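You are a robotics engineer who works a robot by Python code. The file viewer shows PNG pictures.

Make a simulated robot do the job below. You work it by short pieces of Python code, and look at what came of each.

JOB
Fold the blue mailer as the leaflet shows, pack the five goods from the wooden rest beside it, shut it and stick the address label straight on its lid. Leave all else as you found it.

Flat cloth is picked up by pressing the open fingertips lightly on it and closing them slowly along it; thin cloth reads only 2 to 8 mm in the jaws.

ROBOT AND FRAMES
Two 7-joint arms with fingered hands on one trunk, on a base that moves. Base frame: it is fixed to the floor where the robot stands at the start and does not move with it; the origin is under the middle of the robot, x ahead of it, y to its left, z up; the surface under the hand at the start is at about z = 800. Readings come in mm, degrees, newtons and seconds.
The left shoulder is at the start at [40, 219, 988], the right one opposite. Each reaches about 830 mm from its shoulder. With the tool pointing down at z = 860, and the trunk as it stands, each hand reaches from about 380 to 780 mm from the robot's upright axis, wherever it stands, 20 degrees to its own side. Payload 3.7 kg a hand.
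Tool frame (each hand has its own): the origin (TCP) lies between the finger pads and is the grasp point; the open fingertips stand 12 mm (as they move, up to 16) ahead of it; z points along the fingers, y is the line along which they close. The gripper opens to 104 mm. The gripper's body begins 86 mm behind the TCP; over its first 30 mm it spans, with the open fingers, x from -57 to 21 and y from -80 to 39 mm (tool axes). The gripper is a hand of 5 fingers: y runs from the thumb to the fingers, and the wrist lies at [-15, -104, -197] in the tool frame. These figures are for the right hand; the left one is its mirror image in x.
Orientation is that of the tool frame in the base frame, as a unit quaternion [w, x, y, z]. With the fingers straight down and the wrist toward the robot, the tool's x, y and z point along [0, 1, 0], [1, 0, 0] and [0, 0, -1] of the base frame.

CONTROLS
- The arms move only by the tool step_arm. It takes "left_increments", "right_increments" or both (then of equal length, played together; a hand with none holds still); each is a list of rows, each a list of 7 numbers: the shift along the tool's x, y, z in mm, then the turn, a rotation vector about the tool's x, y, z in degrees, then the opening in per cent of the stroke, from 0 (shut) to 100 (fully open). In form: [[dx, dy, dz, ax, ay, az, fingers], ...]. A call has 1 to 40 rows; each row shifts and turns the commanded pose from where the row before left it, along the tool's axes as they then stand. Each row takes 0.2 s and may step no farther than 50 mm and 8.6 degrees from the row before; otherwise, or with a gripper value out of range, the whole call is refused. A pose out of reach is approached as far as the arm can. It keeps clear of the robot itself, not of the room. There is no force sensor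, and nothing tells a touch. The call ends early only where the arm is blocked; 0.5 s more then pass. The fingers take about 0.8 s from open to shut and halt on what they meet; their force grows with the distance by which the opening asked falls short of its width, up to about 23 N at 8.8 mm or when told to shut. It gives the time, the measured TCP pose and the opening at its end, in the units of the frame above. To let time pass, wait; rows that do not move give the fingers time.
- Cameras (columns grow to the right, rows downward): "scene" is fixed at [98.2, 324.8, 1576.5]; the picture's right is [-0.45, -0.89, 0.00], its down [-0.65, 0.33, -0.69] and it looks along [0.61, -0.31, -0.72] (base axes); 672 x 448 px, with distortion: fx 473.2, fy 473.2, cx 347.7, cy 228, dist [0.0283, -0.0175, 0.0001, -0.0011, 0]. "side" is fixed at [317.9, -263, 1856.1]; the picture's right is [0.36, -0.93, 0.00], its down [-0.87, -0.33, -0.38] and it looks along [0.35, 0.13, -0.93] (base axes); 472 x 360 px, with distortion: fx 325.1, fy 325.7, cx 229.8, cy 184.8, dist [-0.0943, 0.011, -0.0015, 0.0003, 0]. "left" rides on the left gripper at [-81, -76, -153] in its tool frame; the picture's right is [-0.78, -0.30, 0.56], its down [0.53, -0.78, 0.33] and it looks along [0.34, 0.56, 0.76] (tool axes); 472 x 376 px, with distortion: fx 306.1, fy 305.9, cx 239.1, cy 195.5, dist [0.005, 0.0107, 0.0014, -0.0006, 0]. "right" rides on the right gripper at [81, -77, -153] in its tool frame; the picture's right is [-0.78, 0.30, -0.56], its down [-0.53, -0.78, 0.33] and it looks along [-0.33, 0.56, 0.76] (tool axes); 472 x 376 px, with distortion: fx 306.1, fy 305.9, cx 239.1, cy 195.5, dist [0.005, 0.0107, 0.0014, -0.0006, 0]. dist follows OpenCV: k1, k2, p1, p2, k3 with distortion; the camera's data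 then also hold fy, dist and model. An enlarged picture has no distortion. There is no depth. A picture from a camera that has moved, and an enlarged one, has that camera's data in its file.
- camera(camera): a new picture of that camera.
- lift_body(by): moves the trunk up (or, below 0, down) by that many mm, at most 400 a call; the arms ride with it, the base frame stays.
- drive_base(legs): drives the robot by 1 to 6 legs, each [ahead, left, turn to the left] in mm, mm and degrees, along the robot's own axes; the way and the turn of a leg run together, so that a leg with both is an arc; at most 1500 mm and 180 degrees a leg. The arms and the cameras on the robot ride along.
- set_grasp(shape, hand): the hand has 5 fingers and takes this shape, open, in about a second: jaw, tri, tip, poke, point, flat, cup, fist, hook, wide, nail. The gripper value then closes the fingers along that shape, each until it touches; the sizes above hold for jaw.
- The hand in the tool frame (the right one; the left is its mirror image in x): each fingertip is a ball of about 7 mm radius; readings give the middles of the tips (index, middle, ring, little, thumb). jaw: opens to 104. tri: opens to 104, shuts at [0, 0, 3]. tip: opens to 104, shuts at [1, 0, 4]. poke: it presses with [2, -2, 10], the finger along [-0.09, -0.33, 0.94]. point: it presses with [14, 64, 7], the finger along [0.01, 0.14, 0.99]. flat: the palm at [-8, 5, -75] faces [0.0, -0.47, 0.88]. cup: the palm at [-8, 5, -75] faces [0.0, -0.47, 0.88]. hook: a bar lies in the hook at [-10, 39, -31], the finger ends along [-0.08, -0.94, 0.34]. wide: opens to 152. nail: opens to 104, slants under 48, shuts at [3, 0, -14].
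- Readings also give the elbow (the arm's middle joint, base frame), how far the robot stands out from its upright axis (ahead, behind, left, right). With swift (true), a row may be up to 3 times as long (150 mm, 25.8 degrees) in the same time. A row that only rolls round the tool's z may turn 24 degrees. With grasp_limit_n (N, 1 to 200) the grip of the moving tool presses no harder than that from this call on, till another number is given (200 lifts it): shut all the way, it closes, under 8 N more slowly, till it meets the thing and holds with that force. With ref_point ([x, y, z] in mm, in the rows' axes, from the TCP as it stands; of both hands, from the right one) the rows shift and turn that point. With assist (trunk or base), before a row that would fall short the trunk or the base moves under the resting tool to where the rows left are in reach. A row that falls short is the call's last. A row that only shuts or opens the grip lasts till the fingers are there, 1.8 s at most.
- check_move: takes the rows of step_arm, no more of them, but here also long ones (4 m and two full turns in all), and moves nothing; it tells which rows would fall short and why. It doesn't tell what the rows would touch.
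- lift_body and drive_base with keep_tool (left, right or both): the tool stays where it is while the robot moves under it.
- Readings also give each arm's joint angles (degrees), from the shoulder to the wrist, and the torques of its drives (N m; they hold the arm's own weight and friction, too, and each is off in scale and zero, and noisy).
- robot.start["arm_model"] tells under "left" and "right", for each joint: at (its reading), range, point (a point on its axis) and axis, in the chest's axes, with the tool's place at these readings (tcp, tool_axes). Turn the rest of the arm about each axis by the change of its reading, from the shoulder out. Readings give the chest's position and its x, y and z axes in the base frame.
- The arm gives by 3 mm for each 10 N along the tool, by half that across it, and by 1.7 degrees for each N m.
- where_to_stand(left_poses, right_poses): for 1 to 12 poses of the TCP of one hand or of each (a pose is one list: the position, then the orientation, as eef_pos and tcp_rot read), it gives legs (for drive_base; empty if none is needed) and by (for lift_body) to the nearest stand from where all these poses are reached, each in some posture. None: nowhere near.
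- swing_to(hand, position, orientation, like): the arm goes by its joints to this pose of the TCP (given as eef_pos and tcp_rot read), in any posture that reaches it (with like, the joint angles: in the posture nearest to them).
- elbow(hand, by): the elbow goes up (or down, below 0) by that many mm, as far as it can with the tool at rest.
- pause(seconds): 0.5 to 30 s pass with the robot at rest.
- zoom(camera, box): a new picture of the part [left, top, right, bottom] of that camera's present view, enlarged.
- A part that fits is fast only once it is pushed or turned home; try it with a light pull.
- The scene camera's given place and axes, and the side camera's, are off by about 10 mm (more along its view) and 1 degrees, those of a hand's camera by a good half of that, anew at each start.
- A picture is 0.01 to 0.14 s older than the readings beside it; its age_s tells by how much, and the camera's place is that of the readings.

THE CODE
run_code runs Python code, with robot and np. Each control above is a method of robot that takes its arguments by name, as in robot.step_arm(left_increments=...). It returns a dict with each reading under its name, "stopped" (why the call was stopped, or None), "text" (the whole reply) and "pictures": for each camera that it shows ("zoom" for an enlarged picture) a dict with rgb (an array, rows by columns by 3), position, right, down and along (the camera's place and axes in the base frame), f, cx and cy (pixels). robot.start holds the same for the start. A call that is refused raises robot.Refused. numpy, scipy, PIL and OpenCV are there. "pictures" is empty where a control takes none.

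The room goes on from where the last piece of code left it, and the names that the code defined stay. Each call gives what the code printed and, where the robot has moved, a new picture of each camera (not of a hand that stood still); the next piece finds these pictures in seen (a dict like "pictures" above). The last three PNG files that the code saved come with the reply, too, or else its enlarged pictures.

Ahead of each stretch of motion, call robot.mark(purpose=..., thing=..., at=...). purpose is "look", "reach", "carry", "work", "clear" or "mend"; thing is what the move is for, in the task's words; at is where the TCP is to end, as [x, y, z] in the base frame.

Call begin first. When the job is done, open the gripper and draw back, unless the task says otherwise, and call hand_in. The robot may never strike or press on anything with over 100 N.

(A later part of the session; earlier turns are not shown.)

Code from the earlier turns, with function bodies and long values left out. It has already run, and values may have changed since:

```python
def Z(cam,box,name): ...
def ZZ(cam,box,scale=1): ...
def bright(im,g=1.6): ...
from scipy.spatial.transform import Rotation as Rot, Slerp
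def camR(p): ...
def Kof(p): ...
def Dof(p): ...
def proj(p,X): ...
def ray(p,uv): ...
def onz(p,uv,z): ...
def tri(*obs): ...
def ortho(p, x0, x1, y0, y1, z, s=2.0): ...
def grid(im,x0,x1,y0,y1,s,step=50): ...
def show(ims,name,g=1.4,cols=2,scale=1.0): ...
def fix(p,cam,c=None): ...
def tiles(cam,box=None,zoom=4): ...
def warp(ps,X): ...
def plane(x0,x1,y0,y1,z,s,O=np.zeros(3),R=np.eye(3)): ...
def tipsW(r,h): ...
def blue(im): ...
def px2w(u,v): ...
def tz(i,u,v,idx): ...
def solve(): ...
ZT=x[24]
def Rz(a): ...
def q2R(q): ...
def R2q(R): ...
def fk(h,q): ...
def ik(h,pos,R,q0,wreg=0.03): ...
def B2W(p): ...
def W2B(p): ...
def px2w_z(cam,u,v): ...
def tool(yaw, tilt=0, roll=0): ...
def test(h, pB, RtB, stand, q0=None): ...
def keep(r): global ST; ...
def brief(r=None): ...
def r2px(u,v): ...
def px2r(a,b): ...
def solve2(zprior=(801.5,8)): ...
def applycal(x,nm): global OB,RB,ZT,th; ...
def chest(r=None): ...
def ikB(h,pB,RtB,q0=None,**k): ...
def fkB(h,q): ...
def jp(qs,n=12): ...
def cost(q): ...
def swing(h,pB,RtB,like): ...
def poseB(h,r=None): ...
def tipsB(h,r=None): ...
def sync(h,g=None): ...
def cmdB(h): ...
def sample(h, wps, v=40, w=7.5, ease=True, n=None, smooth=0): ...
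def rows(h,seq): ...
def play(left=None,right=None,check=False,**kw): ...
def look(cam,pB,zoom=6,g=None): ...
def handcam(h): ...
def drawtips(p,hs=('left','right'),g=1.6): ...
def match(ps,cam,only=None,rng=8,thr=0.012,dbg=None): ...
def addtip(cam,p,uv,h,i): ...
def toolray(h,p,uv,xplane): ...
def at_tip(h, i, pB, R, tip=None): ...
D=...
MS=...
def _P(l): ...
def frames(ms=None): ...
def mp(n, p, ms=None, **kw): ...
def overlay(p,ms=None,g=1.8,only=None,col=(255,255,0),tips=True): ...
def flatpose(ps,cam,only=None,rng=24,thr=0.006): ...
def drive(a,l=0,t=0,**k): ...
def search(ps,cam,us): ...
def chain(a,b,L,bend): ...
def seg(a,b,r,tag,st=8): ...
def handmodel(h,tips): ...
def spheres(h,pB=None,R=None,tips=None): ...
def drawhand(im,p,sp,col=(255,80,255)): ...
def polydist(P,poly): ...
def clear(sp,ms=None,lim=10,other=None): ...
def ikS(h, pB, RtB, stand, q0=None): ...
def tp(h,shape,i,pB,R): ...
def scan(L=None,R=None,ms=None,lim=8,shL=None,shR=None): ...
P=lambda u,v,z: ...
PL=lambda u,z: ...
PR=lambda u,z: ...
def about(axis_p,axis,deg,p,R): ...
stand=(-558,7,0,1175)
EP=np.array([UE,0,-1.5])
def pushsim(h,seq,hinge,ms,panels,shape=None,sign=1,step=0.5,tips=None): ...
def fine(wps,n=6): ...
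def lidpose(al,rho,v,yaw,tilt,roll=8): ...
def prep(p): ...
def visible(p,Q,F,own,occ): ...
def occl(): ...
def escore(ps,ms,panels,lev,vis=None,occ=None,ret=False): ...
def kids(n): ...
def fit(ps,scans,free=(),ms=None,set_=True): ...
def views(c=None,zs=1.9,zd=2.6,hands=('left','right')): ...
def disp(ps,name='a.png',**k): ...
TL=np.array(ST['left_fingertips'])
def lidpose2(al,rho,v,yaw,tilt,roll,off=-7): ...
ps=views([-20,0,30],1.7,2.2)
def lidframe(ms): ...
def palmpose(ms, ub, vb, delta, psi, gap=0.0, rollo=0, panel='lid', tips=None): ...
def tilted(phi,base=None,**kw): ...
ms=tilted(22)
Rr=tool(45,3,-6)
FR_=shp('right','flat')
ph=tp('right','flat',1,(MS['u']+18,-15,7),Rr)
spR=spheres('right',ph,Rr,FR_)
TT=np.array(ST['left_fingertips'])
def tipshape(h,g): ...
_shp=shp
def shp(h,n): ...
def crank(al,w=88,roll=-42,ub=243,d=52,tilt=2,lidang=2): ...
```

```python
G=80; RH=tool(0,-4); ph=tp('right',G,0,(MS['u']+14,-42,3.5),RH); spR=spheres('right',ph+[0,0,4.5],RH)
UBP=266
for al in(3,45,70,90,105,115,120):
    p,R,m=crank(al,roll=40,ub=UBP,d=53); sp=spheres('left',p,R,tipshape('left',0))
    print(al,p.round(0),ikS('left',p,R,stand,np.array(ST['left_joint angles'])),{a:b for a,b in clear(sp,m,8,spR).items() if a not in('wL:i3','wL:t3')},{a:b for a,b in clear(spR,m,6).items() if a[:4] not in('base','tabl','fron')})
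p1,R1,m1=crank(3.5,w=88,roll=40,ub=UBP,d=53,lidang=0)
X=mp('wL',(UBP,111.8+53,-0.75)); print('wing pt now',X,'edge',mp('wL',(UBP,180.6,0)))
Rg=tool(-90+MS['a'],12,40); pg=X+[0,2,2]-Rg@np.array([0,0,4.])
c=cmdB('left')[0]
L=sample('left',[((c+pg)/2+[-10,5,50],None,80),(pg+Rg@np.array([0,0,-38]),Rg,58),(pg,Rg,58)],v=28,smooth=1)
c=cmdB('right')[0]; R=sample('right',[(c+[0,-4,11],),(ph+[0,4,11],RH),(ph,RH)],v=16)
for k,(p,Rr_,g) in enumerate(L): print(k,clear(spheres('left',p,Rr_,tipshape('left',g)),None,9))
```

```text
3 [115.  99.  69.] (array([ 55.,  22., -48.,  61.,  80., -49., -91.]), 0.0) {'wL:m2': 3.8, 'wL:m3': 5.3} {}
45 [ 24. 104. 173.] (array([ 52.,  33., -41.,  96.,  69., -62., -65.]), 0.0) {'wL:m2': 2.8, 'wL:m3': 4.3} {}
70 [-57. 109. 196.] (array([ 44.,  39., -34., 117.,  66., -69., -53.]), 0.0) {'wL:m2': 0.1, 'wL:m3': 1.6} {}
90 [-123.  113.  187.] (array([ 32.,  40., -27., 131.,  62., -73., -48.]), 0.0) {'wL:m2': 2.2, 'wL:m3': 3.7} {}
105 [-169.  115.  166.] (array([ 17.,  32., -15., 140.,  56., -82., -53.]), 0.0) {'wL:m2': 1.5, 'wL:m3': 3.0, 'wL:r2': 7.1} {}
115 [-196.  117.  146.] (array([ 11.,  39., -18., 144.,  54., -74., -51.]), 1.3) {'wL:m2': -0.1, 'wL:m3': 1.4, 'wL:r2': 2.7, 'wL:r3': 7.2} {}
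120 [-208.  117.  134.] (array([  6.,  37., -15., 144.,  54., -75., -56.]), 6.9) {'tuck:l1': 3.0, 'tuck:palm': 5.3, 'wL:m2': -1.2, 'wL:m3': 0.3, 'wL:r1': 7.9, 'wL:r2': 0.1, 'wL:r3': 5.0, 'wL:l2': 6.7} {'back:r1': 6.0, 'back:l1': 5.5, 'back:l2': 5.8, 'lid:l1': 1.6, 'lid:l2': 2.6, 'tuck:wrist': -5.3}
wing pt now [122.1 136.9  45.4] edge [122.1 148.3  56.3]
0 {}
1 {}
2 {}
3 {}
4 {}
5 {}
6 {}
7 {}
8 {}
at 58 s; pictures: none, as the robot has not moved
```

```python
def crank(al,w,gam,ub=266,d=53,lidang=2,side='L',ms=None):
    m={**(ms or MS),'back':al,'lid':lidang,'w'+side:w}; sg=1 if side=='L' else -1; Rw,t=frames(m)['w'+side]; g=np.radians(gam)
    z=np.array([np.sin(g),-sg*np.cos(g),0]); y=np.array([0,0,1.]); R=Rw@np.c_[np.cross(y,z),y,z]
    return Rw@np.array([ub,sg*(111.8+d),-0.75])+t-R@np.array([0,0,4.]),R,m
path=[(4,72,38),(15,72,27),(30,72,12),(45,72,-4),(60,72,-20),(75,70,-37),(90,68,-55),(103,66,-70),(115,64,-83)]
for al,w_,gm in path:
    p,Rr_,m=crank(al,w_,gm); print(al,p.round(0),ikS('left',p,Rr_,stand,np.array(ST['left_joint angles'])),{a:b for a,b in clear(spheres('left',p,Rr_,tipshape('left',0)),m,3,spR).items() if a not in('wL:i3','wL:t3')})
p1,R1,_=crank(4,72,38,lidang=0)
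Rg=R1; pg=X+[0,0,3]-Rg@np.array([0,0,4.]); c=cmdB('left')[0]
L=sample('left',[((c+pg)/2+[-10,5,50],None,80),(pg+Rg@np.array([0,0,-38]),Rg,55),(pg,Rg,55)],v=28,smooth=1)
print([clear(spheres('left',p,Rr_,tipshape('left',g)),None,7) for p,Rr_,g in L])
play(L,R); print(tipsB('left')[[0,4]],tipsB('right')[[0,1,4]],ST['left_fingertips'])
ps=[look('scene',[100,140,50],4),look('side',[100,140,50],5),look('left',[120,140,50],2)]; disp(ps)
```

```text
4 [114. 115.  69.] (array([  49.,   23.,  -40.,   56.,  103.,  -47., -113.]), 0.0) {}
15 [ 98. 116. 102.] (array([  50.,   27.,  -39.,   64.,  101.,  -50., -108.]), 0.0) {}
30 [ 67. 118. 141.] (array([  49.,   32.,  -39.,   75.,   99.,  -54., -101.]), 0.0) {}
45 [ 27. 120. 171.] (array([ 49.,  37., -38.,  86.,  97., -59., -94.]), 0.0) {}
60 [-20. 122. 190.] (array([ 47.,  42., -36.,  98.,  95., -62., -87.]), 0.0) {'wL:m2': 0.2, 'wL:m3': 1.7}
75 [-69. 127. 195.] (array([ 46.,  46., -36., 108.,  95., -66., -83.]), 0.0) {'wL:m2': 0.9, 'wL:m3': 2.4}
90 [-118.  131.  188.] (array([ 45.,  50., -36., 117.,  92., -71., -77.]), 0.0) {'wL:m2': 2.3}
103 [-158.  135.  171.] (array([ 42.,  52., -36., 126.,  88., -74., -72.]), 0.0) {'wL:m2': 1.2, 'wL:m3': 2.7}
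115 [-190.  138.  149.] (array([ 38.,  52., -36., 133.,  80., -78., -67.]), 0.0) {'wL:m2': -1.3, 'wL:m3': 0.2, 'wL:r2': -0.1}
[{}, {}, {}, {}, {}, {}, {}, {}, {}]
left at [118.7 140.3  49.9] err [-0.8  2.3 -1.3] ang [-0.   0.4  0.2] gap 51.3
right at [-183.7  -48.1   14.4] err [-0.3  0.2  3.6] ang [ 0.3 -1.1  0.6] gap 80.5
[[119.6 108.7  56.5]
 [121.9 170.6  37. ]] [[-134.9  -41.1    7.4]
 [-135.3  -58.1    7.9]
 [-232.4  -49.    13.6]] [[0.1, 31.9, 4.7], [8.6, -3.9, -47.4], [25.1, -7.5, -55.2], [36.8, -8.4, -62.3], [-1.2, -33.0, 2.8]]
at 62 s; pictures: scene, right, left, side, a.png
```

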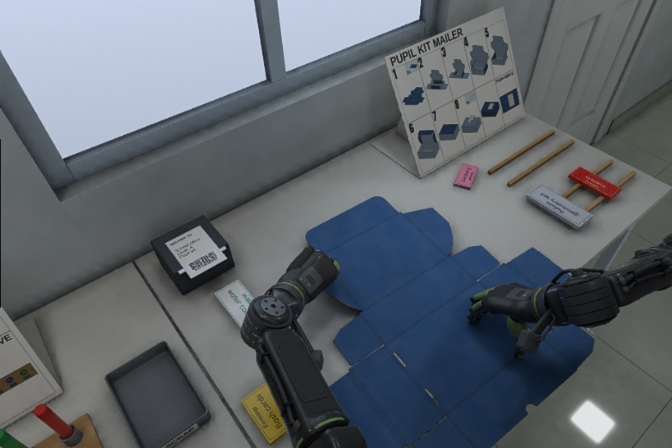

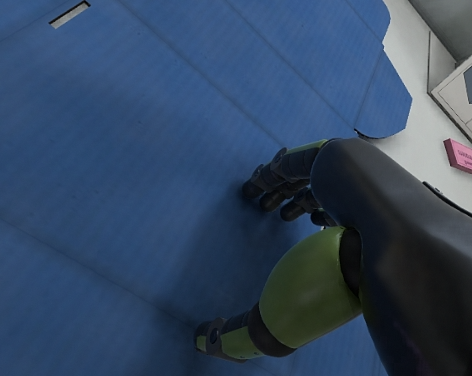

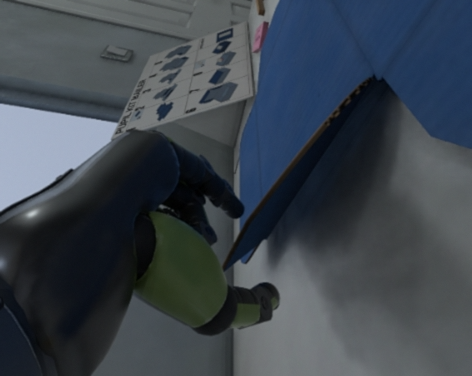

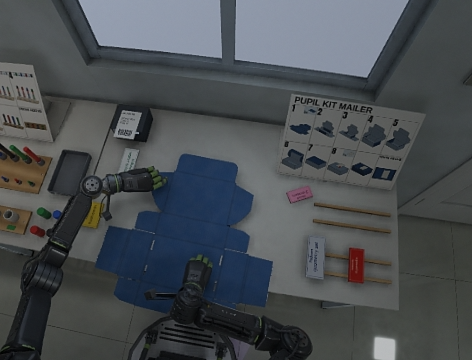

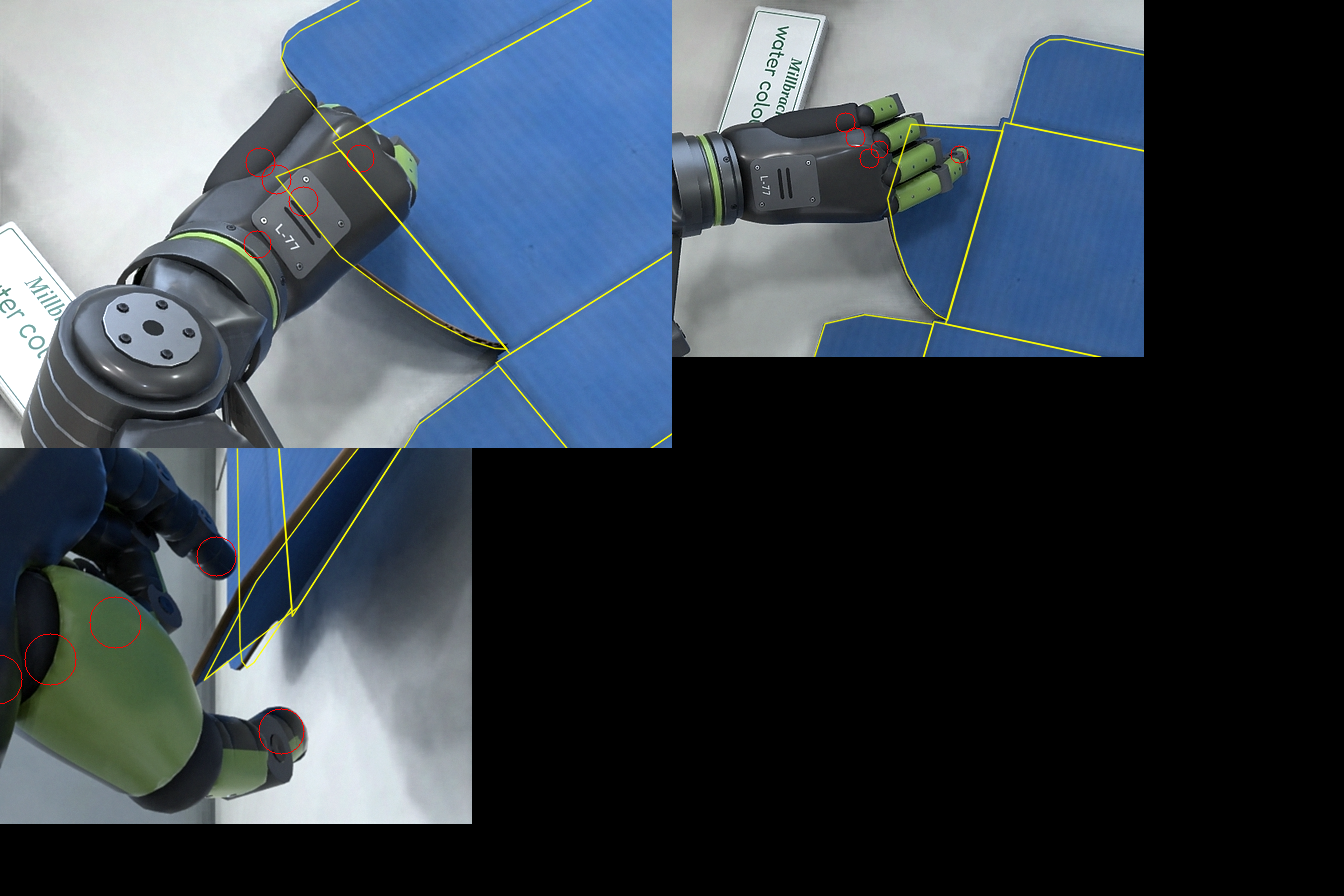

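```python
ps=ps+views([-60,0,20],1.9,2.4,hands=('right',)); fit(ps,{'wL':(35,55)},free=('u','v','a','back','lid','tuck','wR'))
X=mp('wL',(266,111.8+53,-0.75)); print(X)
sync('left')
L=sample('left',[(X-Rg@np.array([0,0,4.]),Rg,8)],n=3)+[(X-Rg@np.array([0,0,4.]),Rg,0)]*2
play(L,None,grasp_limit_n=9); print(ST['left_fingertips'],tipsB('left')[[0,4]])
robot.mark(purpose='work',thing='blue mailer, back wall (fold up)',at=B2W([-190,138,149]).tolist())
w=[(*crank(al,w_,gm,lidang=la)[:2],0) for al,w_,gm,la in((7,60,35,0),(15,68,27,1),(30,70,12,2),(45,70,-4,3))]
play(sample('left',w,v=16,w=5,smooth=1),None); print(ST['left_fingertips'],tipsB('left')[[0,4]]); brief()
MS.update(back=45,lid=3,wL=70)
ps=views([-40,0,80],1.7,2.4); fit(ps,{'back':(35,55,['back','bL','bR']),'lid':(-5,20,['lid','tuck','wR']),'wL':(55,85)},free=('u','v','a','tuck','wR')); disp(ps)
print([((x_-frames()['wL'][1])@frames()['wL'][0]).round(1) for x_ in tipsB('left')[[0,4]]])
```

```text
{'wL': 42.5, 'u': np.float64(-149.4), 'v': np.float64(0.6), 'a': np.float64(-3.3), 'back': 3.5, 'lid': 2.0, 'tuck': 1.8, 'wR': 3.5}
[120.7 136.2  50.1]
left at [118.2 135.2  54. ] err [ 0.1 -2.2  1.1] ang [ 0.  -0.2  0.1] gap 4.8
[[-1.8, 4.1, 3.4], [9.0, -2.9, -53.4], [24.8, -7.0, -61.7], [35.5, -7.4, -66.8], [-1.2, -10.0, 2.5]] [[118.8 130.1  51.7]
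 [119.7 143.8  48.4]]
left at [ 26.4 120.3 172.4] err [ 1.  -1.8  1. ] ang [-0.1 -0.1 -0.1] gap 4.2
[[-2.2, 2.9, 3.3], [9.6, -1.3, -57.2], [24.5, -3.9, -66.0], [37.4, -6.5, -70.3], [-1.2, -10.0, 2.5]] [[ 26.  116.5 169.3]
 [ 30.2 128.7 167.6]]
left B [ 26.4 120.3 172.4] gap 4.2 tip q [50.0, 39.0, -41.0, 85.0, 103.0, -57.0, -99.0] tq [16.15, 2.47, 5.59, 2.89, 1.37, 0.44, 0.15]
right B [-184.8  -48.1   15.5] gap 80.4 jaw q [39.0, 27.0, -71.0, 123.0, 13.0, -98.0, 74.0] tq [8.34, 0.3, 1.65, 1.93, 0.24, -0.71, 0.03]
t 67.5 base [4.1, -139.7, 11.5] chest [3.3, -142.4, 1175.6]
{'back': 42.5, 'lid': 6.2, 'wL': 68.5, 'u': np.float64(-149.1), 'v': np.float64(1.2), 'a': np.float64(-2.7), 'tuck': 2.2, 'wR': 0.2}
[array([266.9, 165.1,   7.6]), array([268. , 166.1,  -5.2])]
at 67 s; pictures: scene, left, side, a.png
```

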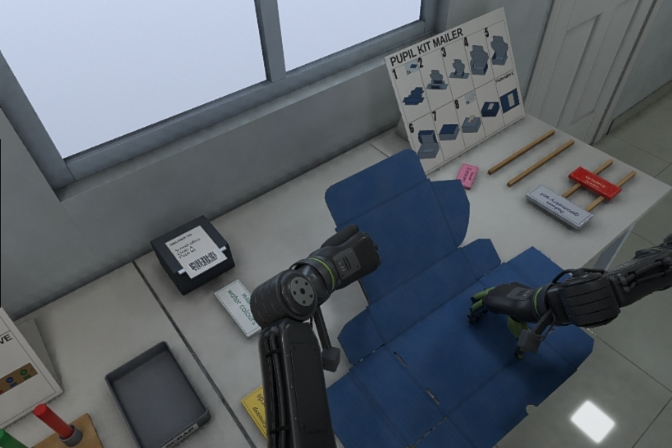

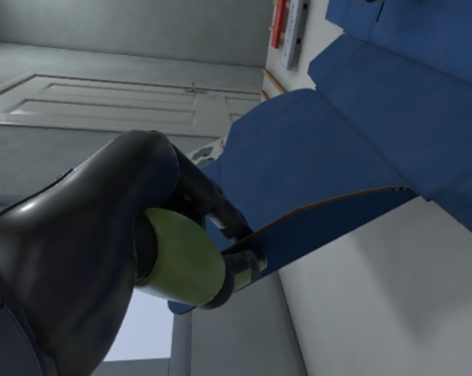

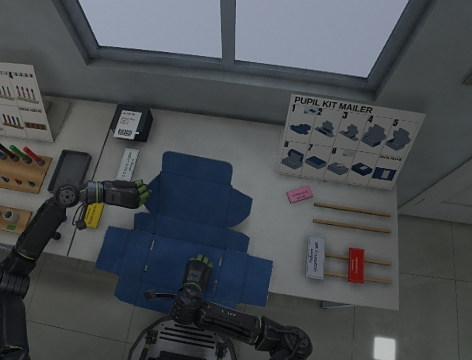

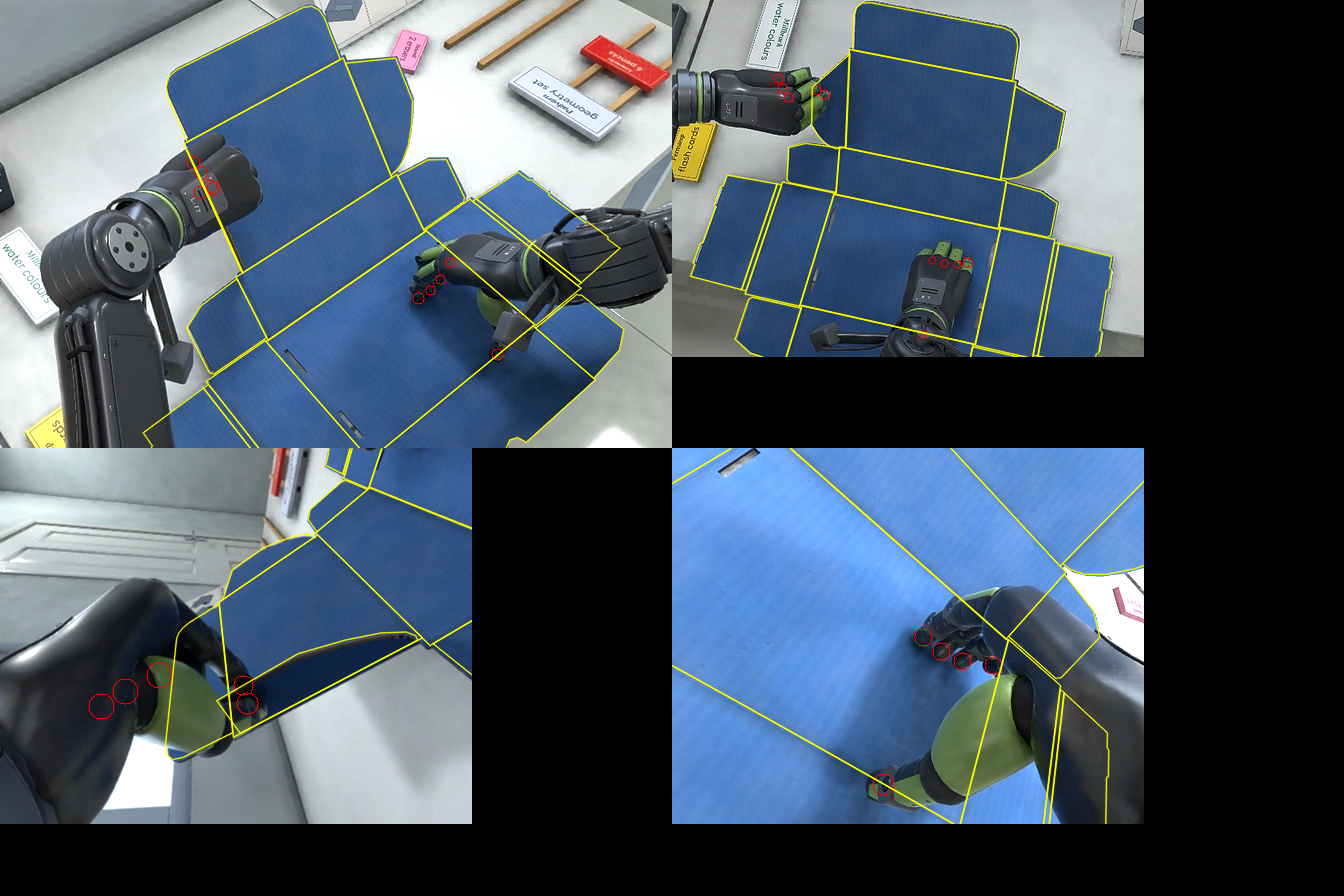

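```python
path=[(58,70,-20,6),(73,70,-37,6),(88,68,-55,6),(101,66,-70,5),(113,64,-82,5)]
w=[(*crank(al,w_,gm,ub=267,d=54,lidang=la)[:2],0) for al,w_,gm,la in path]
play(sample('left',w,v=18,w=5,smooth=1),None); print(ST['left_fingertips'],tipsB('left')[[0,4]],tipsB('right')[[0,1,4]]); brief()
MS.update(back=113,lid=5,wL=64)
ps=views([-140,0,110],1.5,2.2); fit(ps,{'back':(95,125,['back','bL','bR']),'lid':(-10,25,['lid','tuck','wR']),'wL':(50,80)},free=('u','v','a','tuck','wR')); disp(ps)
print([((x_-frames()['wL'][1])@frames()['wL'][0]).round(1) for x_ in tipsB('left')[[0,4]]])
```

```text
left at [-191.9  137.5  151.8] err [-1.2 -1.5  3.2] ang [ 0.   0.  -0.1] gap 4.5
[[-2.2, 2.9, 3.3], [9.6, -1.3, -57.2], [24.5, -3.9, -66.0], [37.4, -6.5, -70.3], [-0.4, -9.7, 1.7]] [[-192.8  135.7  147.3]
 [-187.1  146.1  152.2]] [[-136.6  -40.4    7.9]
 [-136.6  -58.     8.4]
 [-234.1  -48.4   14. ]]
left B [-191.9  137.5  151.8] gap 4.5 tip q [49.0, 61.0, -50.0, 134.0, 82.0, -66.0, -66.0] tq [8.6, 3.66, 3.23, 0.09, 0.54, 0.11, 0.24]
right B [-185.4  -47.5   14.9] gap 81.7 jaw q [39.0, 27.0, -71.0, 123.0, 14.0, -98.0, 74.0] tq [9.61, 1.55, 2.81, 1.81, -0.23, -0.68, 0.05]
t 70.7 base [4.1, -139.7, 11.5] chest [0.5, -142.2, 1174.7]
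{'back': 109.0, 'lid': 7.5, 'wL': 53.0, 'u': np.float64(-153.6), 'v': np.float64(-0.6), 'a': np.float64(0.0), 'tuck': -1.8, 'wR': 15.0}
[array([265. , 166.4,   9.7]), array([266.8, 166.8,  -3. ])]
at 71 s; pictures: scene, left, side, a.png
```

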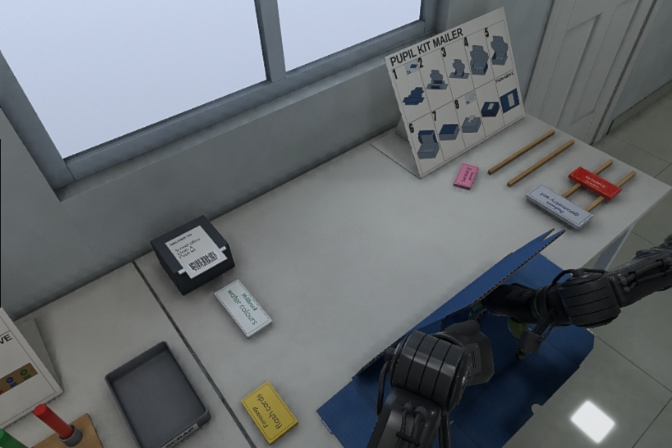

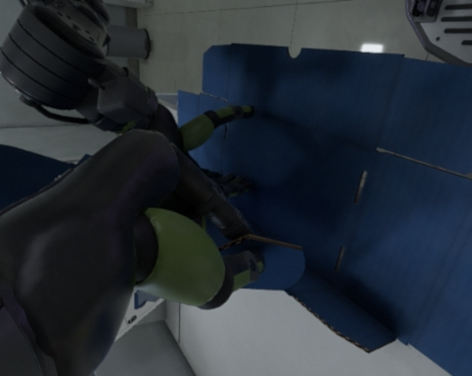

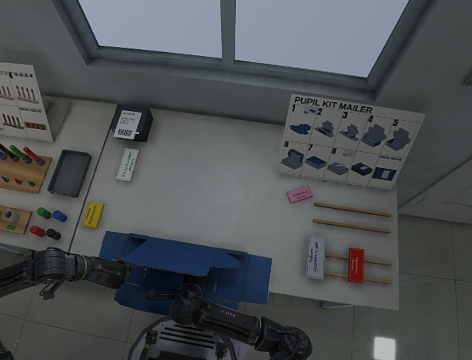

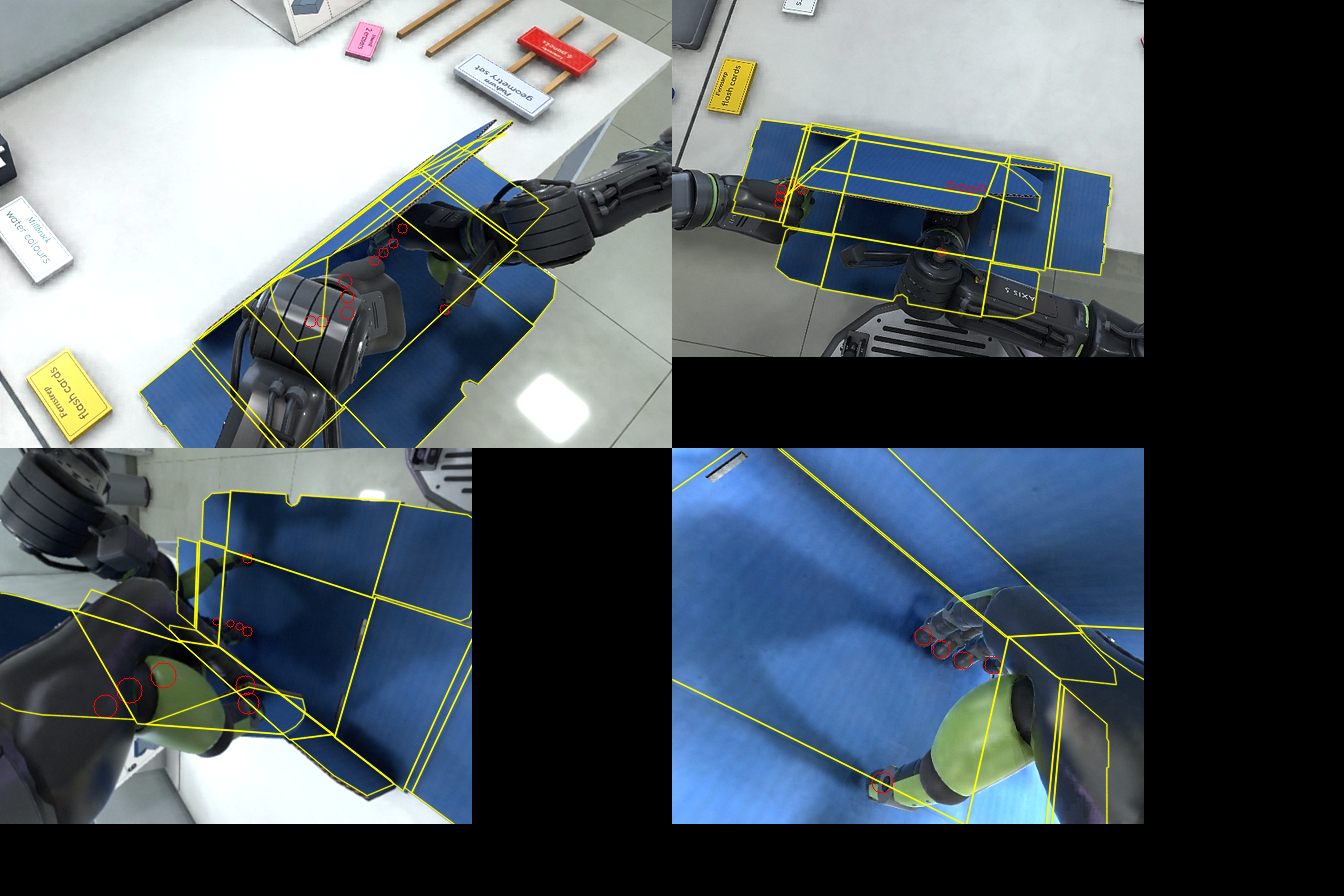

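```python
MS['wR']=1
for al in(112,115,118,121):
    p,Rr_,m=crank(al,56,-82-(al-110),ub=266,d=54.5,lidang=6); spR=spheres('right')
    print(al,p.round(0),ikS('left',p,Rr_,stand,np.array(ST['left_joint angles'])),{a:b for a,b in clear(spheres('left',p,Rr_,TT*0+np.array(ST['left_fingertips'])),m,3,spR).items() if a not in('wL:i3','wL:t3')},{a:b for a,b in clear(spR,m,8).items() if a[:4] not in('base','tabl','fron')})
print(crank(109,53,-81,ub=266,d=54.5,lidang=7.5)[0],poseB('left')[0],cmdB('left')[0])
```

```text
112 [-197.  142.  150.] (array([ 52.,  58., -52., 134.,  84., -72., -67.]), 0.0) {'wL:r1': 2.9} {}
115 [-205.  142.  143.] (array([ 52.,  58., -54., 136.,  80., -73., -64.]), 0.0) {'wL:r1': 1.2, 'wL:r2': 2.2} {}
118 [-212.  142.  136.] (array([ 51.,  57., -55., 138.,  77., -73., -61.]), 0.0) {'tuck:l1': -0.3, 'tuck:palm': 2.1, 'wL:r1': -0.5, 'wL:r2': 0.5} {'lid:l1': 6.8, 'lid:l2': 7.8, 'tuck:wrist': -0.6}
121 [-219.  142.  129.] (array([ 50.,  57., -56., 139.,  73., -74., -58.]), 0.0) {'tuck:l1': -3.9, 'tuck:palm': -1.7, 'wL:r1': -2.4, 'wL:r2': -1.4, 'wL:l1': 2.7} {'back:m1': 7.3, 'back:r1': 6.8, 'back:r2': 7.8, 'back:l2': 7.8, 'lid:r1': 7.5, 'lid:l1': 2.1, 'lid:l2': 3.1, 'lid:ring': 5.5, 'tuck:ring': 4.4, 'tuck:wrist': -16.0}
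[-189.8  144.3  154.4] [-191.9  137.5  151.8] [-190.8  139.   148.6]
at 71 s; pictures: none, as the robot has not moved
```

```python
def cr(al,w_=56): p,Rr_,m=crank(al,w_,-82-(al-110)*1.1,ub=266,d=54.5,lidang=6); return (p,Rr_,0)
sq=sample('left',[cr(113),cr(117)],v=9,w=5); sq+=[sq[-1]]*5
play(sq,None)
MS.update(back=116); ps=views([-140,0,110],1.5,2.2); fit(ps,{'back':(105,125,['back','bL','bR']),'lid':(-10,25,['lid','tuck','wR'])},free=('u','v','a','wL'))
play(sample('left',[cr(105),cr(92)],v=16,w=5),None)
MS.update(back=92); ps=views([-100,0,110],1.5,2.2); fit(ps,{'back':(80,105,['back','bL','bR']),'lid':(-15,25,['lid','tuck','wR'])},free=('u','v','a','wL')); disp(ps); brief()
```

```text
left at [-209.5  140.6  140.4] err [-0.  -1.   1.6] ang [-0.  -0.2 -0.3] gap 4.6
{'back': 104.0, 'lid': -4.0, 'u': np.float64(-154.0), 'v': np.float64(1.2), 'a': np.float64(1.2), 'wL': 59.2}
left at [-141.5  143.8  183. ] err [ 1.2 -0.9  0.9] ang [0.1 0.2 0. ] gap 3.2
{'back': 98.8, 'lid': -2.8, 'u': np.float64(-153.0), 'v': np.float64(0.9), 'a': np.float64(1.8), 'wL': 47.5}
left B [-141.5  143.8  183. ] gap 3.2 tip q [52.0, 57.0, -46.0, 119.0, 101.0, -70.0, -84.0] tq [11.05, 3.73, 4.72, 0.43, 0.68, 0.41, 0.17]
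right B [-181.1  -48.4   15.1] gap 81.1 jaw q [39.0, 27.0, -71.0, 123.0, 14.0, -98.0, 74.0] tq [7.72, 0.33, 0.99, 3.08, 0.77, -0.64, -0.01]
t 74.5 base [4.1, -139.7, 11.5] chest [1.5, -143.2, 1175.8]
at 75 s; pictures: scene, right, left, side, a.png
```

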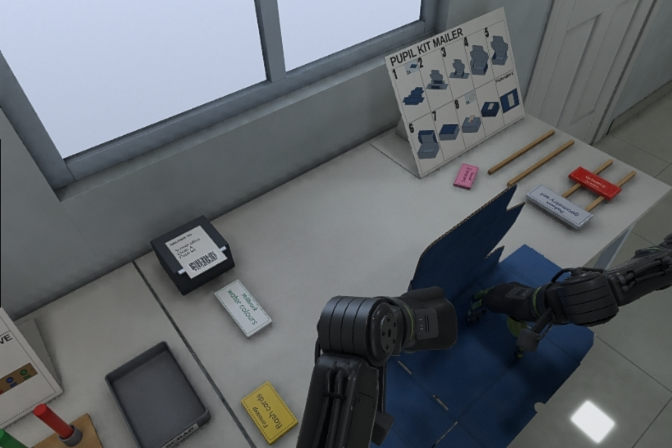

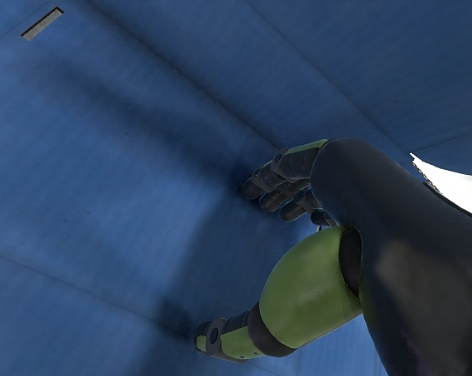

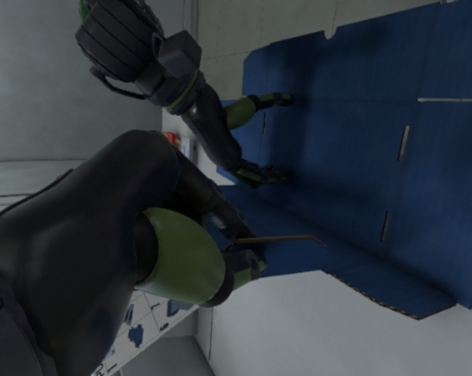

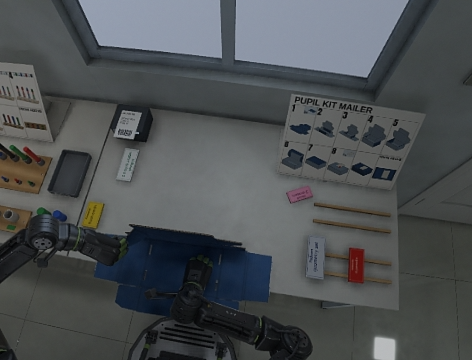

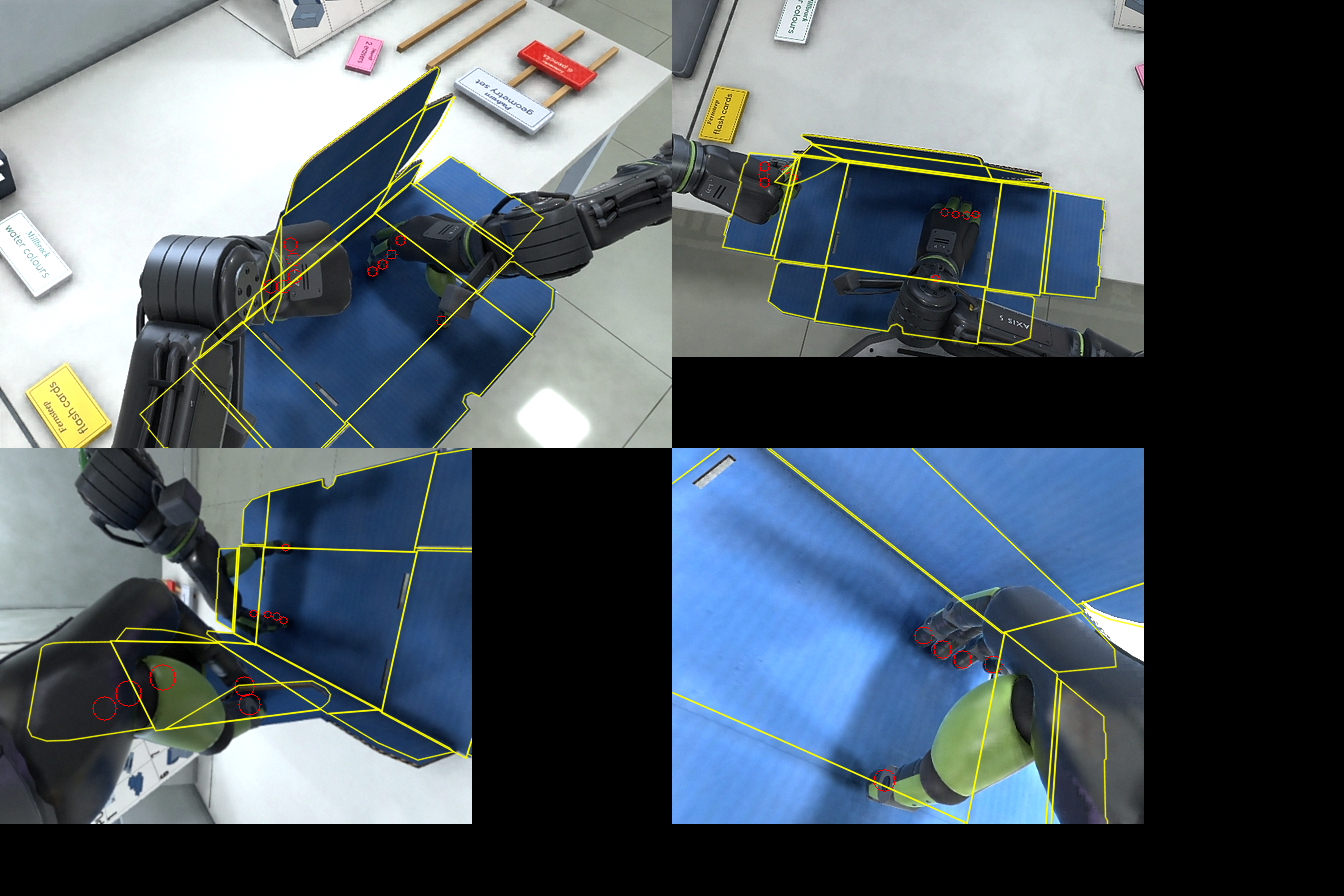

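```python
robot.mark(purpose='clear',thing='blue mailer, lid wing',at=B2W(cmdB('left')[0]+[-10,20,10]).tolist())
p,Rr_,_=cmdB('left')
play([(p,Rr_,20),(p+Rr_@np.array([0,0,-6]),Rr_,45),(p+Rr_@np.array([0,0,-20]),Rr_,55),(p+Rr_@np.array([0,0,-28]),Rr_,55)],None,grasp_limit_n=200)
ps=views([-80,0,110],1.5,2.2); fit(ps,{'back':(40,100,['back','bL','bR']),'lid':(-15,25,['lid','tuck','wR']),'wL':(10,70)},free=('u','v','a','tuck','wR')); disp(ps); brief()
```

```text
left at [-155.1  149.7  207.4] err [ 1.9 -2.1  2.3] ang [0.1 0.1 0. ] gap 56.5
{'back': 46.8, 'lid': -4.8, 'wL': 40.2, 'u': np.float64(-156.6), 'v': np.float64(0.9), 'a': np.float64(1.6), 'tuck': 1.8, 'wR': -2.0}
left B [-155.1  149.7  207.4] gap 56.5 tip q [54.0, 59.0, -44.0, 122.0, 103.0, -71.0, -81.0] tq [10.3, 3.19, 4.15, -0.28, 0.64, 0.31, 0.18]
right B [-181.1  -48.5   15.1] gap 81.1 jaw q [39.0, 28.0, -71.0, 123.0, 14.0, -98.0, 74.0] tq [7.93, -0.42, 1.05, 3.12, 0.82, -0.54, -0.03]
t 76.4 base [4.1, -139.7, 11.5] chest [1.1, -143.2, 1175.8]
at 76 s; pictures: scene, left, side, a.png
```

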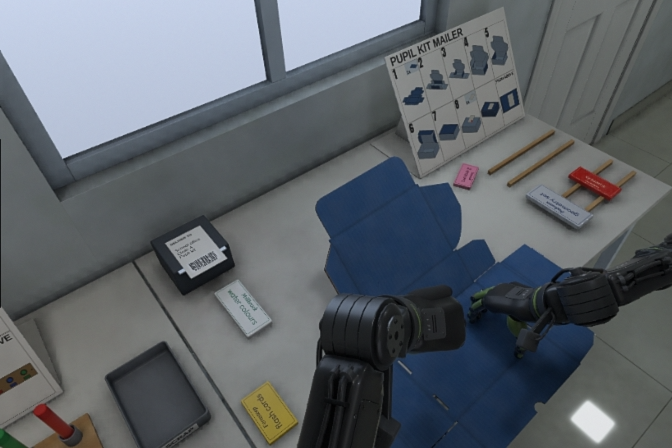

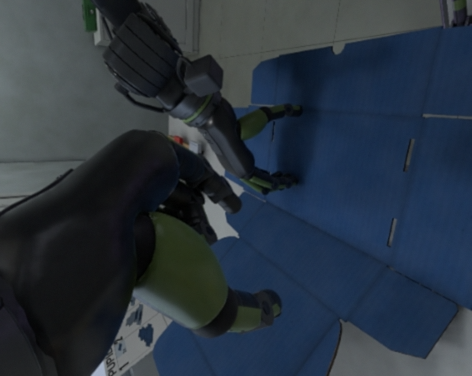

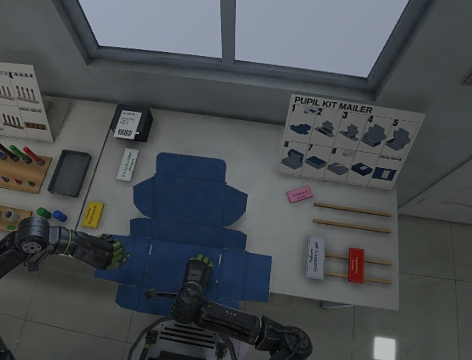

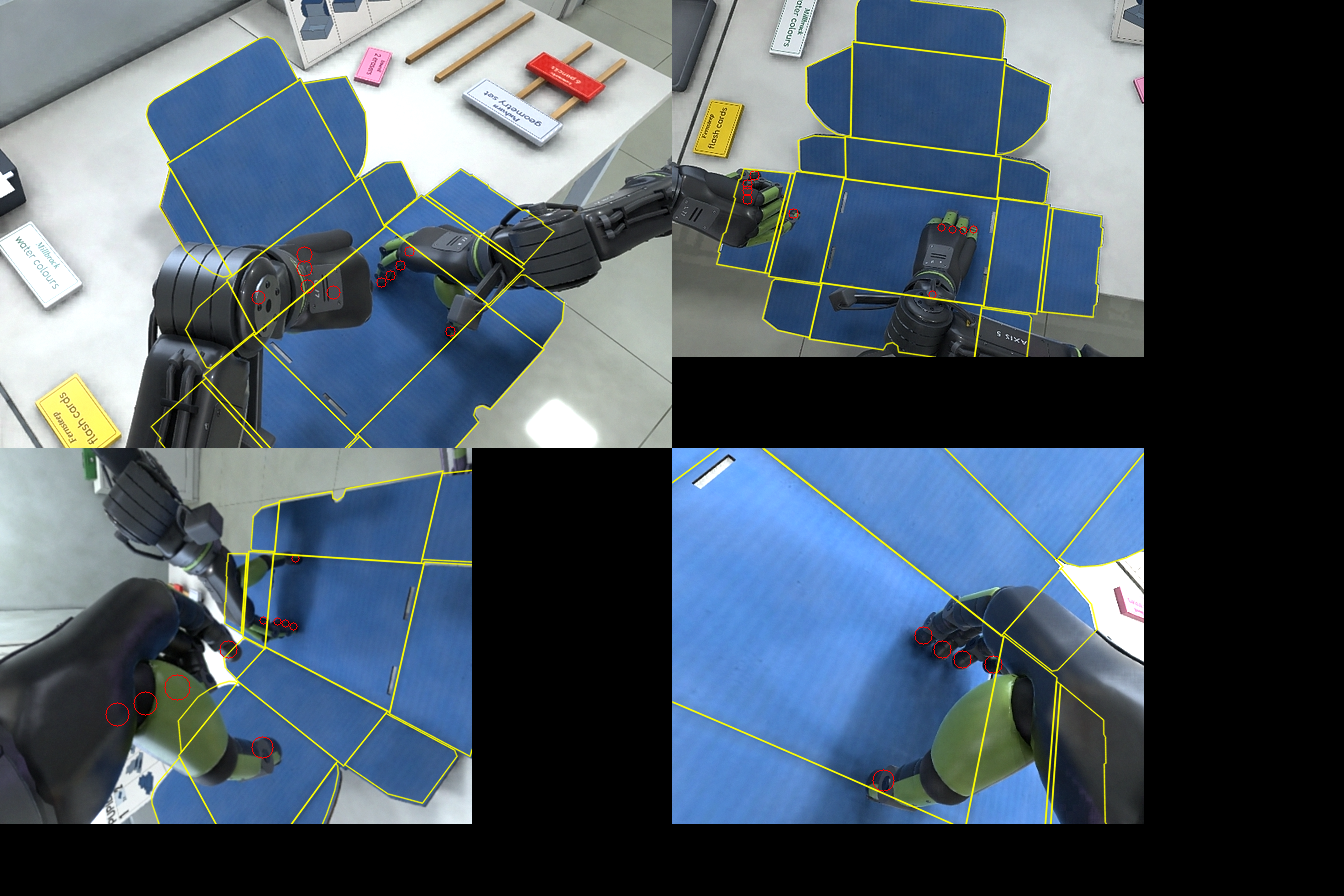

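```python
def basept(u,v,z=0): return mp('base',(u,v,z))
def frontpose(th_,rho,v,tilt,yaw=0,off=10.0):
    X=mp('front',(-D['bu']-rho,v,-off),front=th_); R=tool(MS['a']+yaw,tilt); return (tp('left','nail40',4,X,R),R,40)
RH=tool(90+MS['a'],0); GH=60; ph=tp('right',GH,4,basept(24,-85,4),RH); spR=spheres('right',ph+[0,0,4],RH,shp('right',GH)); print(ph,clear(spR,None,10),ikS('right',ph,RH,stand))
fp=[(0,66,28),(20,66,26),(45,66,22),(70,66,16),(95,66,12),(120,66,10),(145,66,10),(165,66,12),(170,66,14)]
for yaw in(0,):
  for a_,r_,t_ in fp:
    p,Rr_,_=frontpose(a_,r_,55,t_,yaw); sp=spheres('left',p,Rr_,shp('left','nail40'))
    print(a_,(p+Rr_@[15,-104,-197]).round(0),ikS('left',p,Rr_,stand,np.array([20,30,-70,130,-20,-100,70.])),clear(sp,{**MS,'front':a_},6,spR),{a:b for a,b in clear(spR,{**MS,'front':a_},10).items() if a[0]=='f'})
p,Rr_,_=frontpose(0,92,55,28,off=14)
L=sample('left',[((-190,120,120),tool(-45,15),40),((-265,75,40),tool(-5,25),40),(p,Rr_,40),frontpose(0,66,55,28,off=13)],v=35,smooth=1)
play(L,None,check=True)
```

```text
[-131.2  -45.1    6.5] {'base:i3': -1.0, 'base:m3': -1.0, 'base:r3': 2.2, 'base:t3': -1.0, 'table:i3': 0.5} (array([ 47.,  32., -61.,  94.,  80., -67., -45.]), 0.0)
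0 [-456.   63.  115.] (array([ 10.,  28., -86., 126., -54., -94.,  82.]), 0.0) {'front:m2': 4.7, 'front:t2': 2.9, 'front:t3': -0.5} {}
20 [-450.   63.  143.] (array([  9.,  27., -83., 131., -51., -96.,  76.]), 0.0) {'front:t3': -0.5} {}
45 [-429.   64.  179.] (array([ 11.,  25., -77., 136., -43., -99.,  69.]), 0.0) {'front:r2': 5.5, 'front:t3': -0.5} {}
70 [-392.   65.  212.] (array([  14.,   22.,  -69.,  137.,  -30., -103.,   62.]), 0.0) {'front:r2': 3.1, 'front:r3': 4.6, 'front:t3': -0.5} {}
95 [-353.   66.  228.] (array([  20.,   21.,  -64.,  135.,  -19., -104.,   61.]), 0.0) {'front:m2': 4.8, 'front:r2': 4.7, 'front:t3': -0.5} {}
120 [-319.   67.  227.] (array([  25.,   22.,  -62.,  130.,  -11., -102.,   63.]), 0.0) {'front:m2': 5.8, 'front:t3': -0.5} {}
145 [-295.   68.  210.] (array([ 27.,  23., -63., 125.,  -8., -97.,  65.]), 0.0) {'front:t3': -0.5} {}
165 [-288.   68.  187.] (array([ 27.,  24., -64., 121., -11., -92.,  67.]), 0.0) {'front:t3': -0.5} {}
170 [-292.   68.  178.] (array([ 26.,  24., -66., 120., -13., -90.,  69.]), 0.0) {'front:t2': 5.4, 'front:t3': -0.5} {}
left hand would fall short: row 14, 15, 16, 17, 18, 19 (row 14: joint 4 at its end (1 is at the shoulder); short by 20.0 mm and 7.0 degrees; another posture of the arm reaches the last pose; with assist the robot looks for a place from which the rows are in reach)
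left fingertips at the last pose, as now bent (base frame): [[309.0, -30.0, 803.0], [250.0, -35.0, 829.0], [240.0, -21.0, 835.0], [233.0, -10.0, 841.0], [248.0, -45.0, 770.0]]
at 76 s; pictures: scene, side
```

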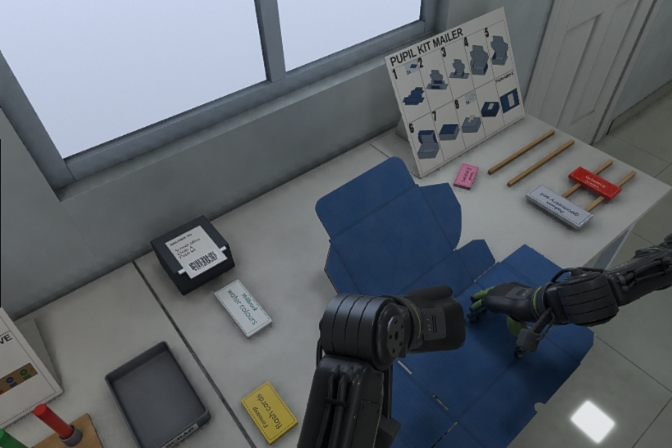

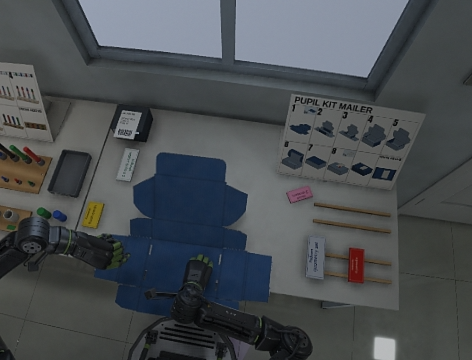

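```python
robot.mark(purpose='reach',thing='blue mailer, under the front wall',at=B2W(frontpose(0,66,55,28)[0]).tolist())
c=cmdB('right')[0]
R=sample('right',[(c+[0,0,16],None,75),(ph+[0,0,22],RH,GH)],v=20,w=8,smooth=1)
L=sample('left',[((-170,135,120),tool(-45,18),40)],n=len(R))
scan(L,R,shR='jaw'); play(L,R)
drive(-70,keep_tool='right'); keep(robot.set_grasp(shape='nail',hand='left')); sync('left',100); sync('right',GH)
stand=(*W2B([*ST['robot x, y, heading'][:2],ZT])[:2],0,1175); brief()
p,Rr_,_=frontpose(0,93,55,28,off=14)
L=sample('left',[((-290,75,42),tool(-5,26),40),(p+[0,0,12],Rr_,40),(p,Rr_,40),frontpose(0,66,55,28,off=14)],v=32,smooth=1)
R=sample('right',[(ph,RH,GH)],v=8)
scan(L,R,shL='nail40',shR='jaw'); play(L,R,check=True)
```

```text
14 rows {'R base:i3': (4.9, 0), 'R base:m3': (4.9, 0), 'R base:r3': (7.9, 0), 'R table:m3': (6.4, 0)}
left at [-168.1  133.4  122.9] err [ 1.9 -1.6  2.9] ang [-0.1 -0.2  0.2] gap 41.3
right at [-132.  -45.   29.] err [-0.8  0.1  0.5] ang [0.2 0.2 0.4] gap 64.6
base B [-634.8    2.8    0. ] -0.36342238585789133
left B [-237.   135.3  122.9] gap 90.9 nail q [27.0, 63.0, -42.0, 136.0, 47.0, -46.0, 20.0] tq [7.81, 5.84, 4.03, 2.28, 0.07, 0.57, 0.18]
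right B [-131.5  -46.2   27.8] gap 64.7 jaw q [62.0, 28.0, -71.0, 77.0, 94.0, -64.0, -54.0] tq [17.13, -0.8, 6.36, 4.27, 0.54, 0.13, 0.06]
t 82.7 base [-70.5, -159.6, 11.2] chest [-64.4, -155.8, 1175.6]
10 rows {'R base:i3': (-5.0, 3), 'R base:m3': (-5.0, 3), 'R base:t3': (-5.0, 3), 'R table:t3': (7.1, 1), 'R base:r3': (-1.8, 3), 'R table:m3': (0.0, 2), 'R base:m2': (6.1, 3), 'R table:i3': (-3.5, 3), 'L front:t3': (-0.4, 8), 'L front:i3': (3.0, 9), 'L front:m2': (0.7, 9), 'L front:m3': (2.2, 9), 'L front:m1': (7.7, 9), 'L front:r1': (5.6, 9), 'L front:r2': (4.2, 9), 'L front:r3': (5.7, 9), 'L front:t2': (5.9, 9)}
every row is in reach
left fingertips at the last pose, as now bent (base frame): [[327.0, -25.0, 813.0], [249.0, -34.0, 826.0], [238.0, -20.0, 833.0], [232.0, -10.0, 838.0], [225.0, -49.0, 758.0]]
right fingertips at the last pose, as now bent (base frame): [[418.0, -68.0, 806.0], [434.0, -64.0, 806.0], [450.0, -60.0, 810.0], [465.0, -54.0, 822.0], [441.0, -142.0, 806.0]]
at 83 s; pictures: scene, right, left, side
```

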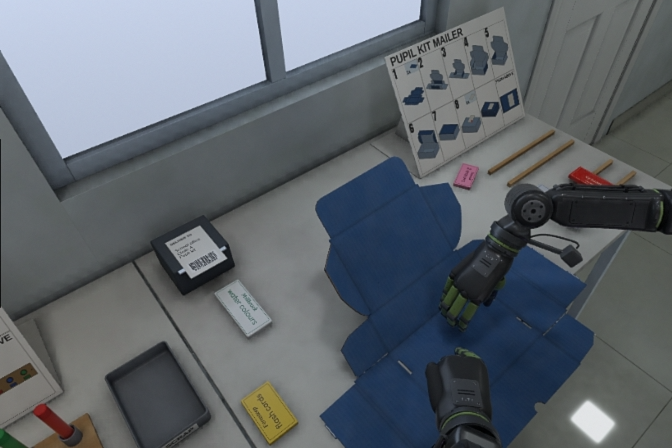

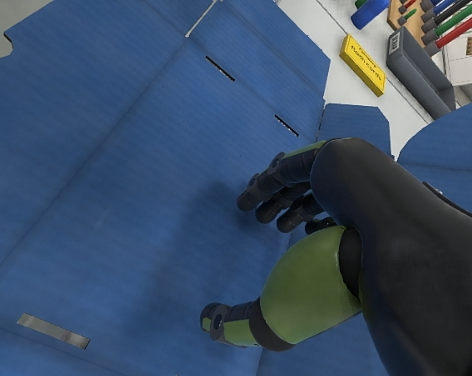

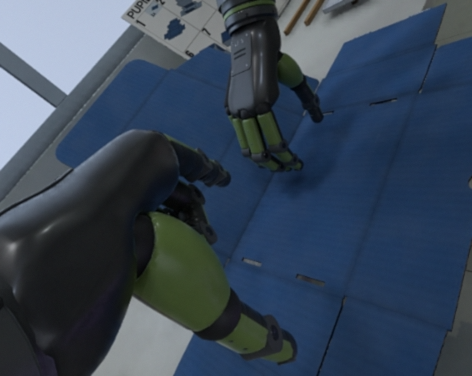

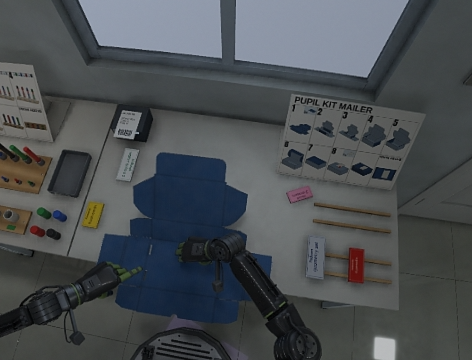

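```python
p,Rr_,_=frontpose(0,96,55,30,off=13)
L=sample('left',[((-292,75,45),tool(-5,27),40),(p+[0,0,14],Rr_,40),(p,Rr_,40),(p+[8,0,0],Rr_,40),frontpose(0,66,55,30,off=12.5)],v=22,w=7)
scan(L,R,shL='nail40',shR='jaw',lim=5)
play(L,R); print(tipsB('left')[[0,4]],ST['left_fingertips'],tipsB('right')[[0,1,4]])
ps=views([-200,0,30],1.7,2.4); fit(ps,{'front':(-5,15,['front','fL','fR'])},free=('u','v','a','back','lid')); disp(ps)
```

```text
12 rows {'R base:i3': (-5.0, 3), 'R base:m3': (-5.0, 3), 'R base:r3': (-1.8, 3), 'R base:t3': (-5.0, 3), 'R table:m3': (0.0, 2), 'R table:i3': (-3.5, 3), 'L front:m2': (2.6, 9), 'L front:m3': (4.1, 9), 'L front:t3': (2.0, 11)}
left at [-271.8   53.5  -12.5] err [-0.7 -0.  -0.9] ang [ 0.1 -0.  -0.3] gap 41.8
right at [-130.8  -43.1   12.5] err [0.4 2.  6. ] ang [ 0.1 -0.2  0. ] gap 61.8
[[-254.4   52.3   13.6]
 [-304.2   51.9  -14.1]] [[-1.6, 28.1, -13.9], [9.2, -3.9, -47.2], [24.9, -7.3, -55.0], [37.1, -7.6, -62.3], [-0.9, -28.9, -14.8]] [[-137.9   -6.3    8.8]
 [-121.    -4.6    9.9]
 [-130.2  -81.4    9.3]]
{'front': 1.2, 'u': np.float64(-156.6), 'v': np.float64(0.3), 'a': np.float64(1.6), 'back': 44.5, 'lid': -2.0}
at 88 s; pictures: scene, right, left, side, a.png
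```

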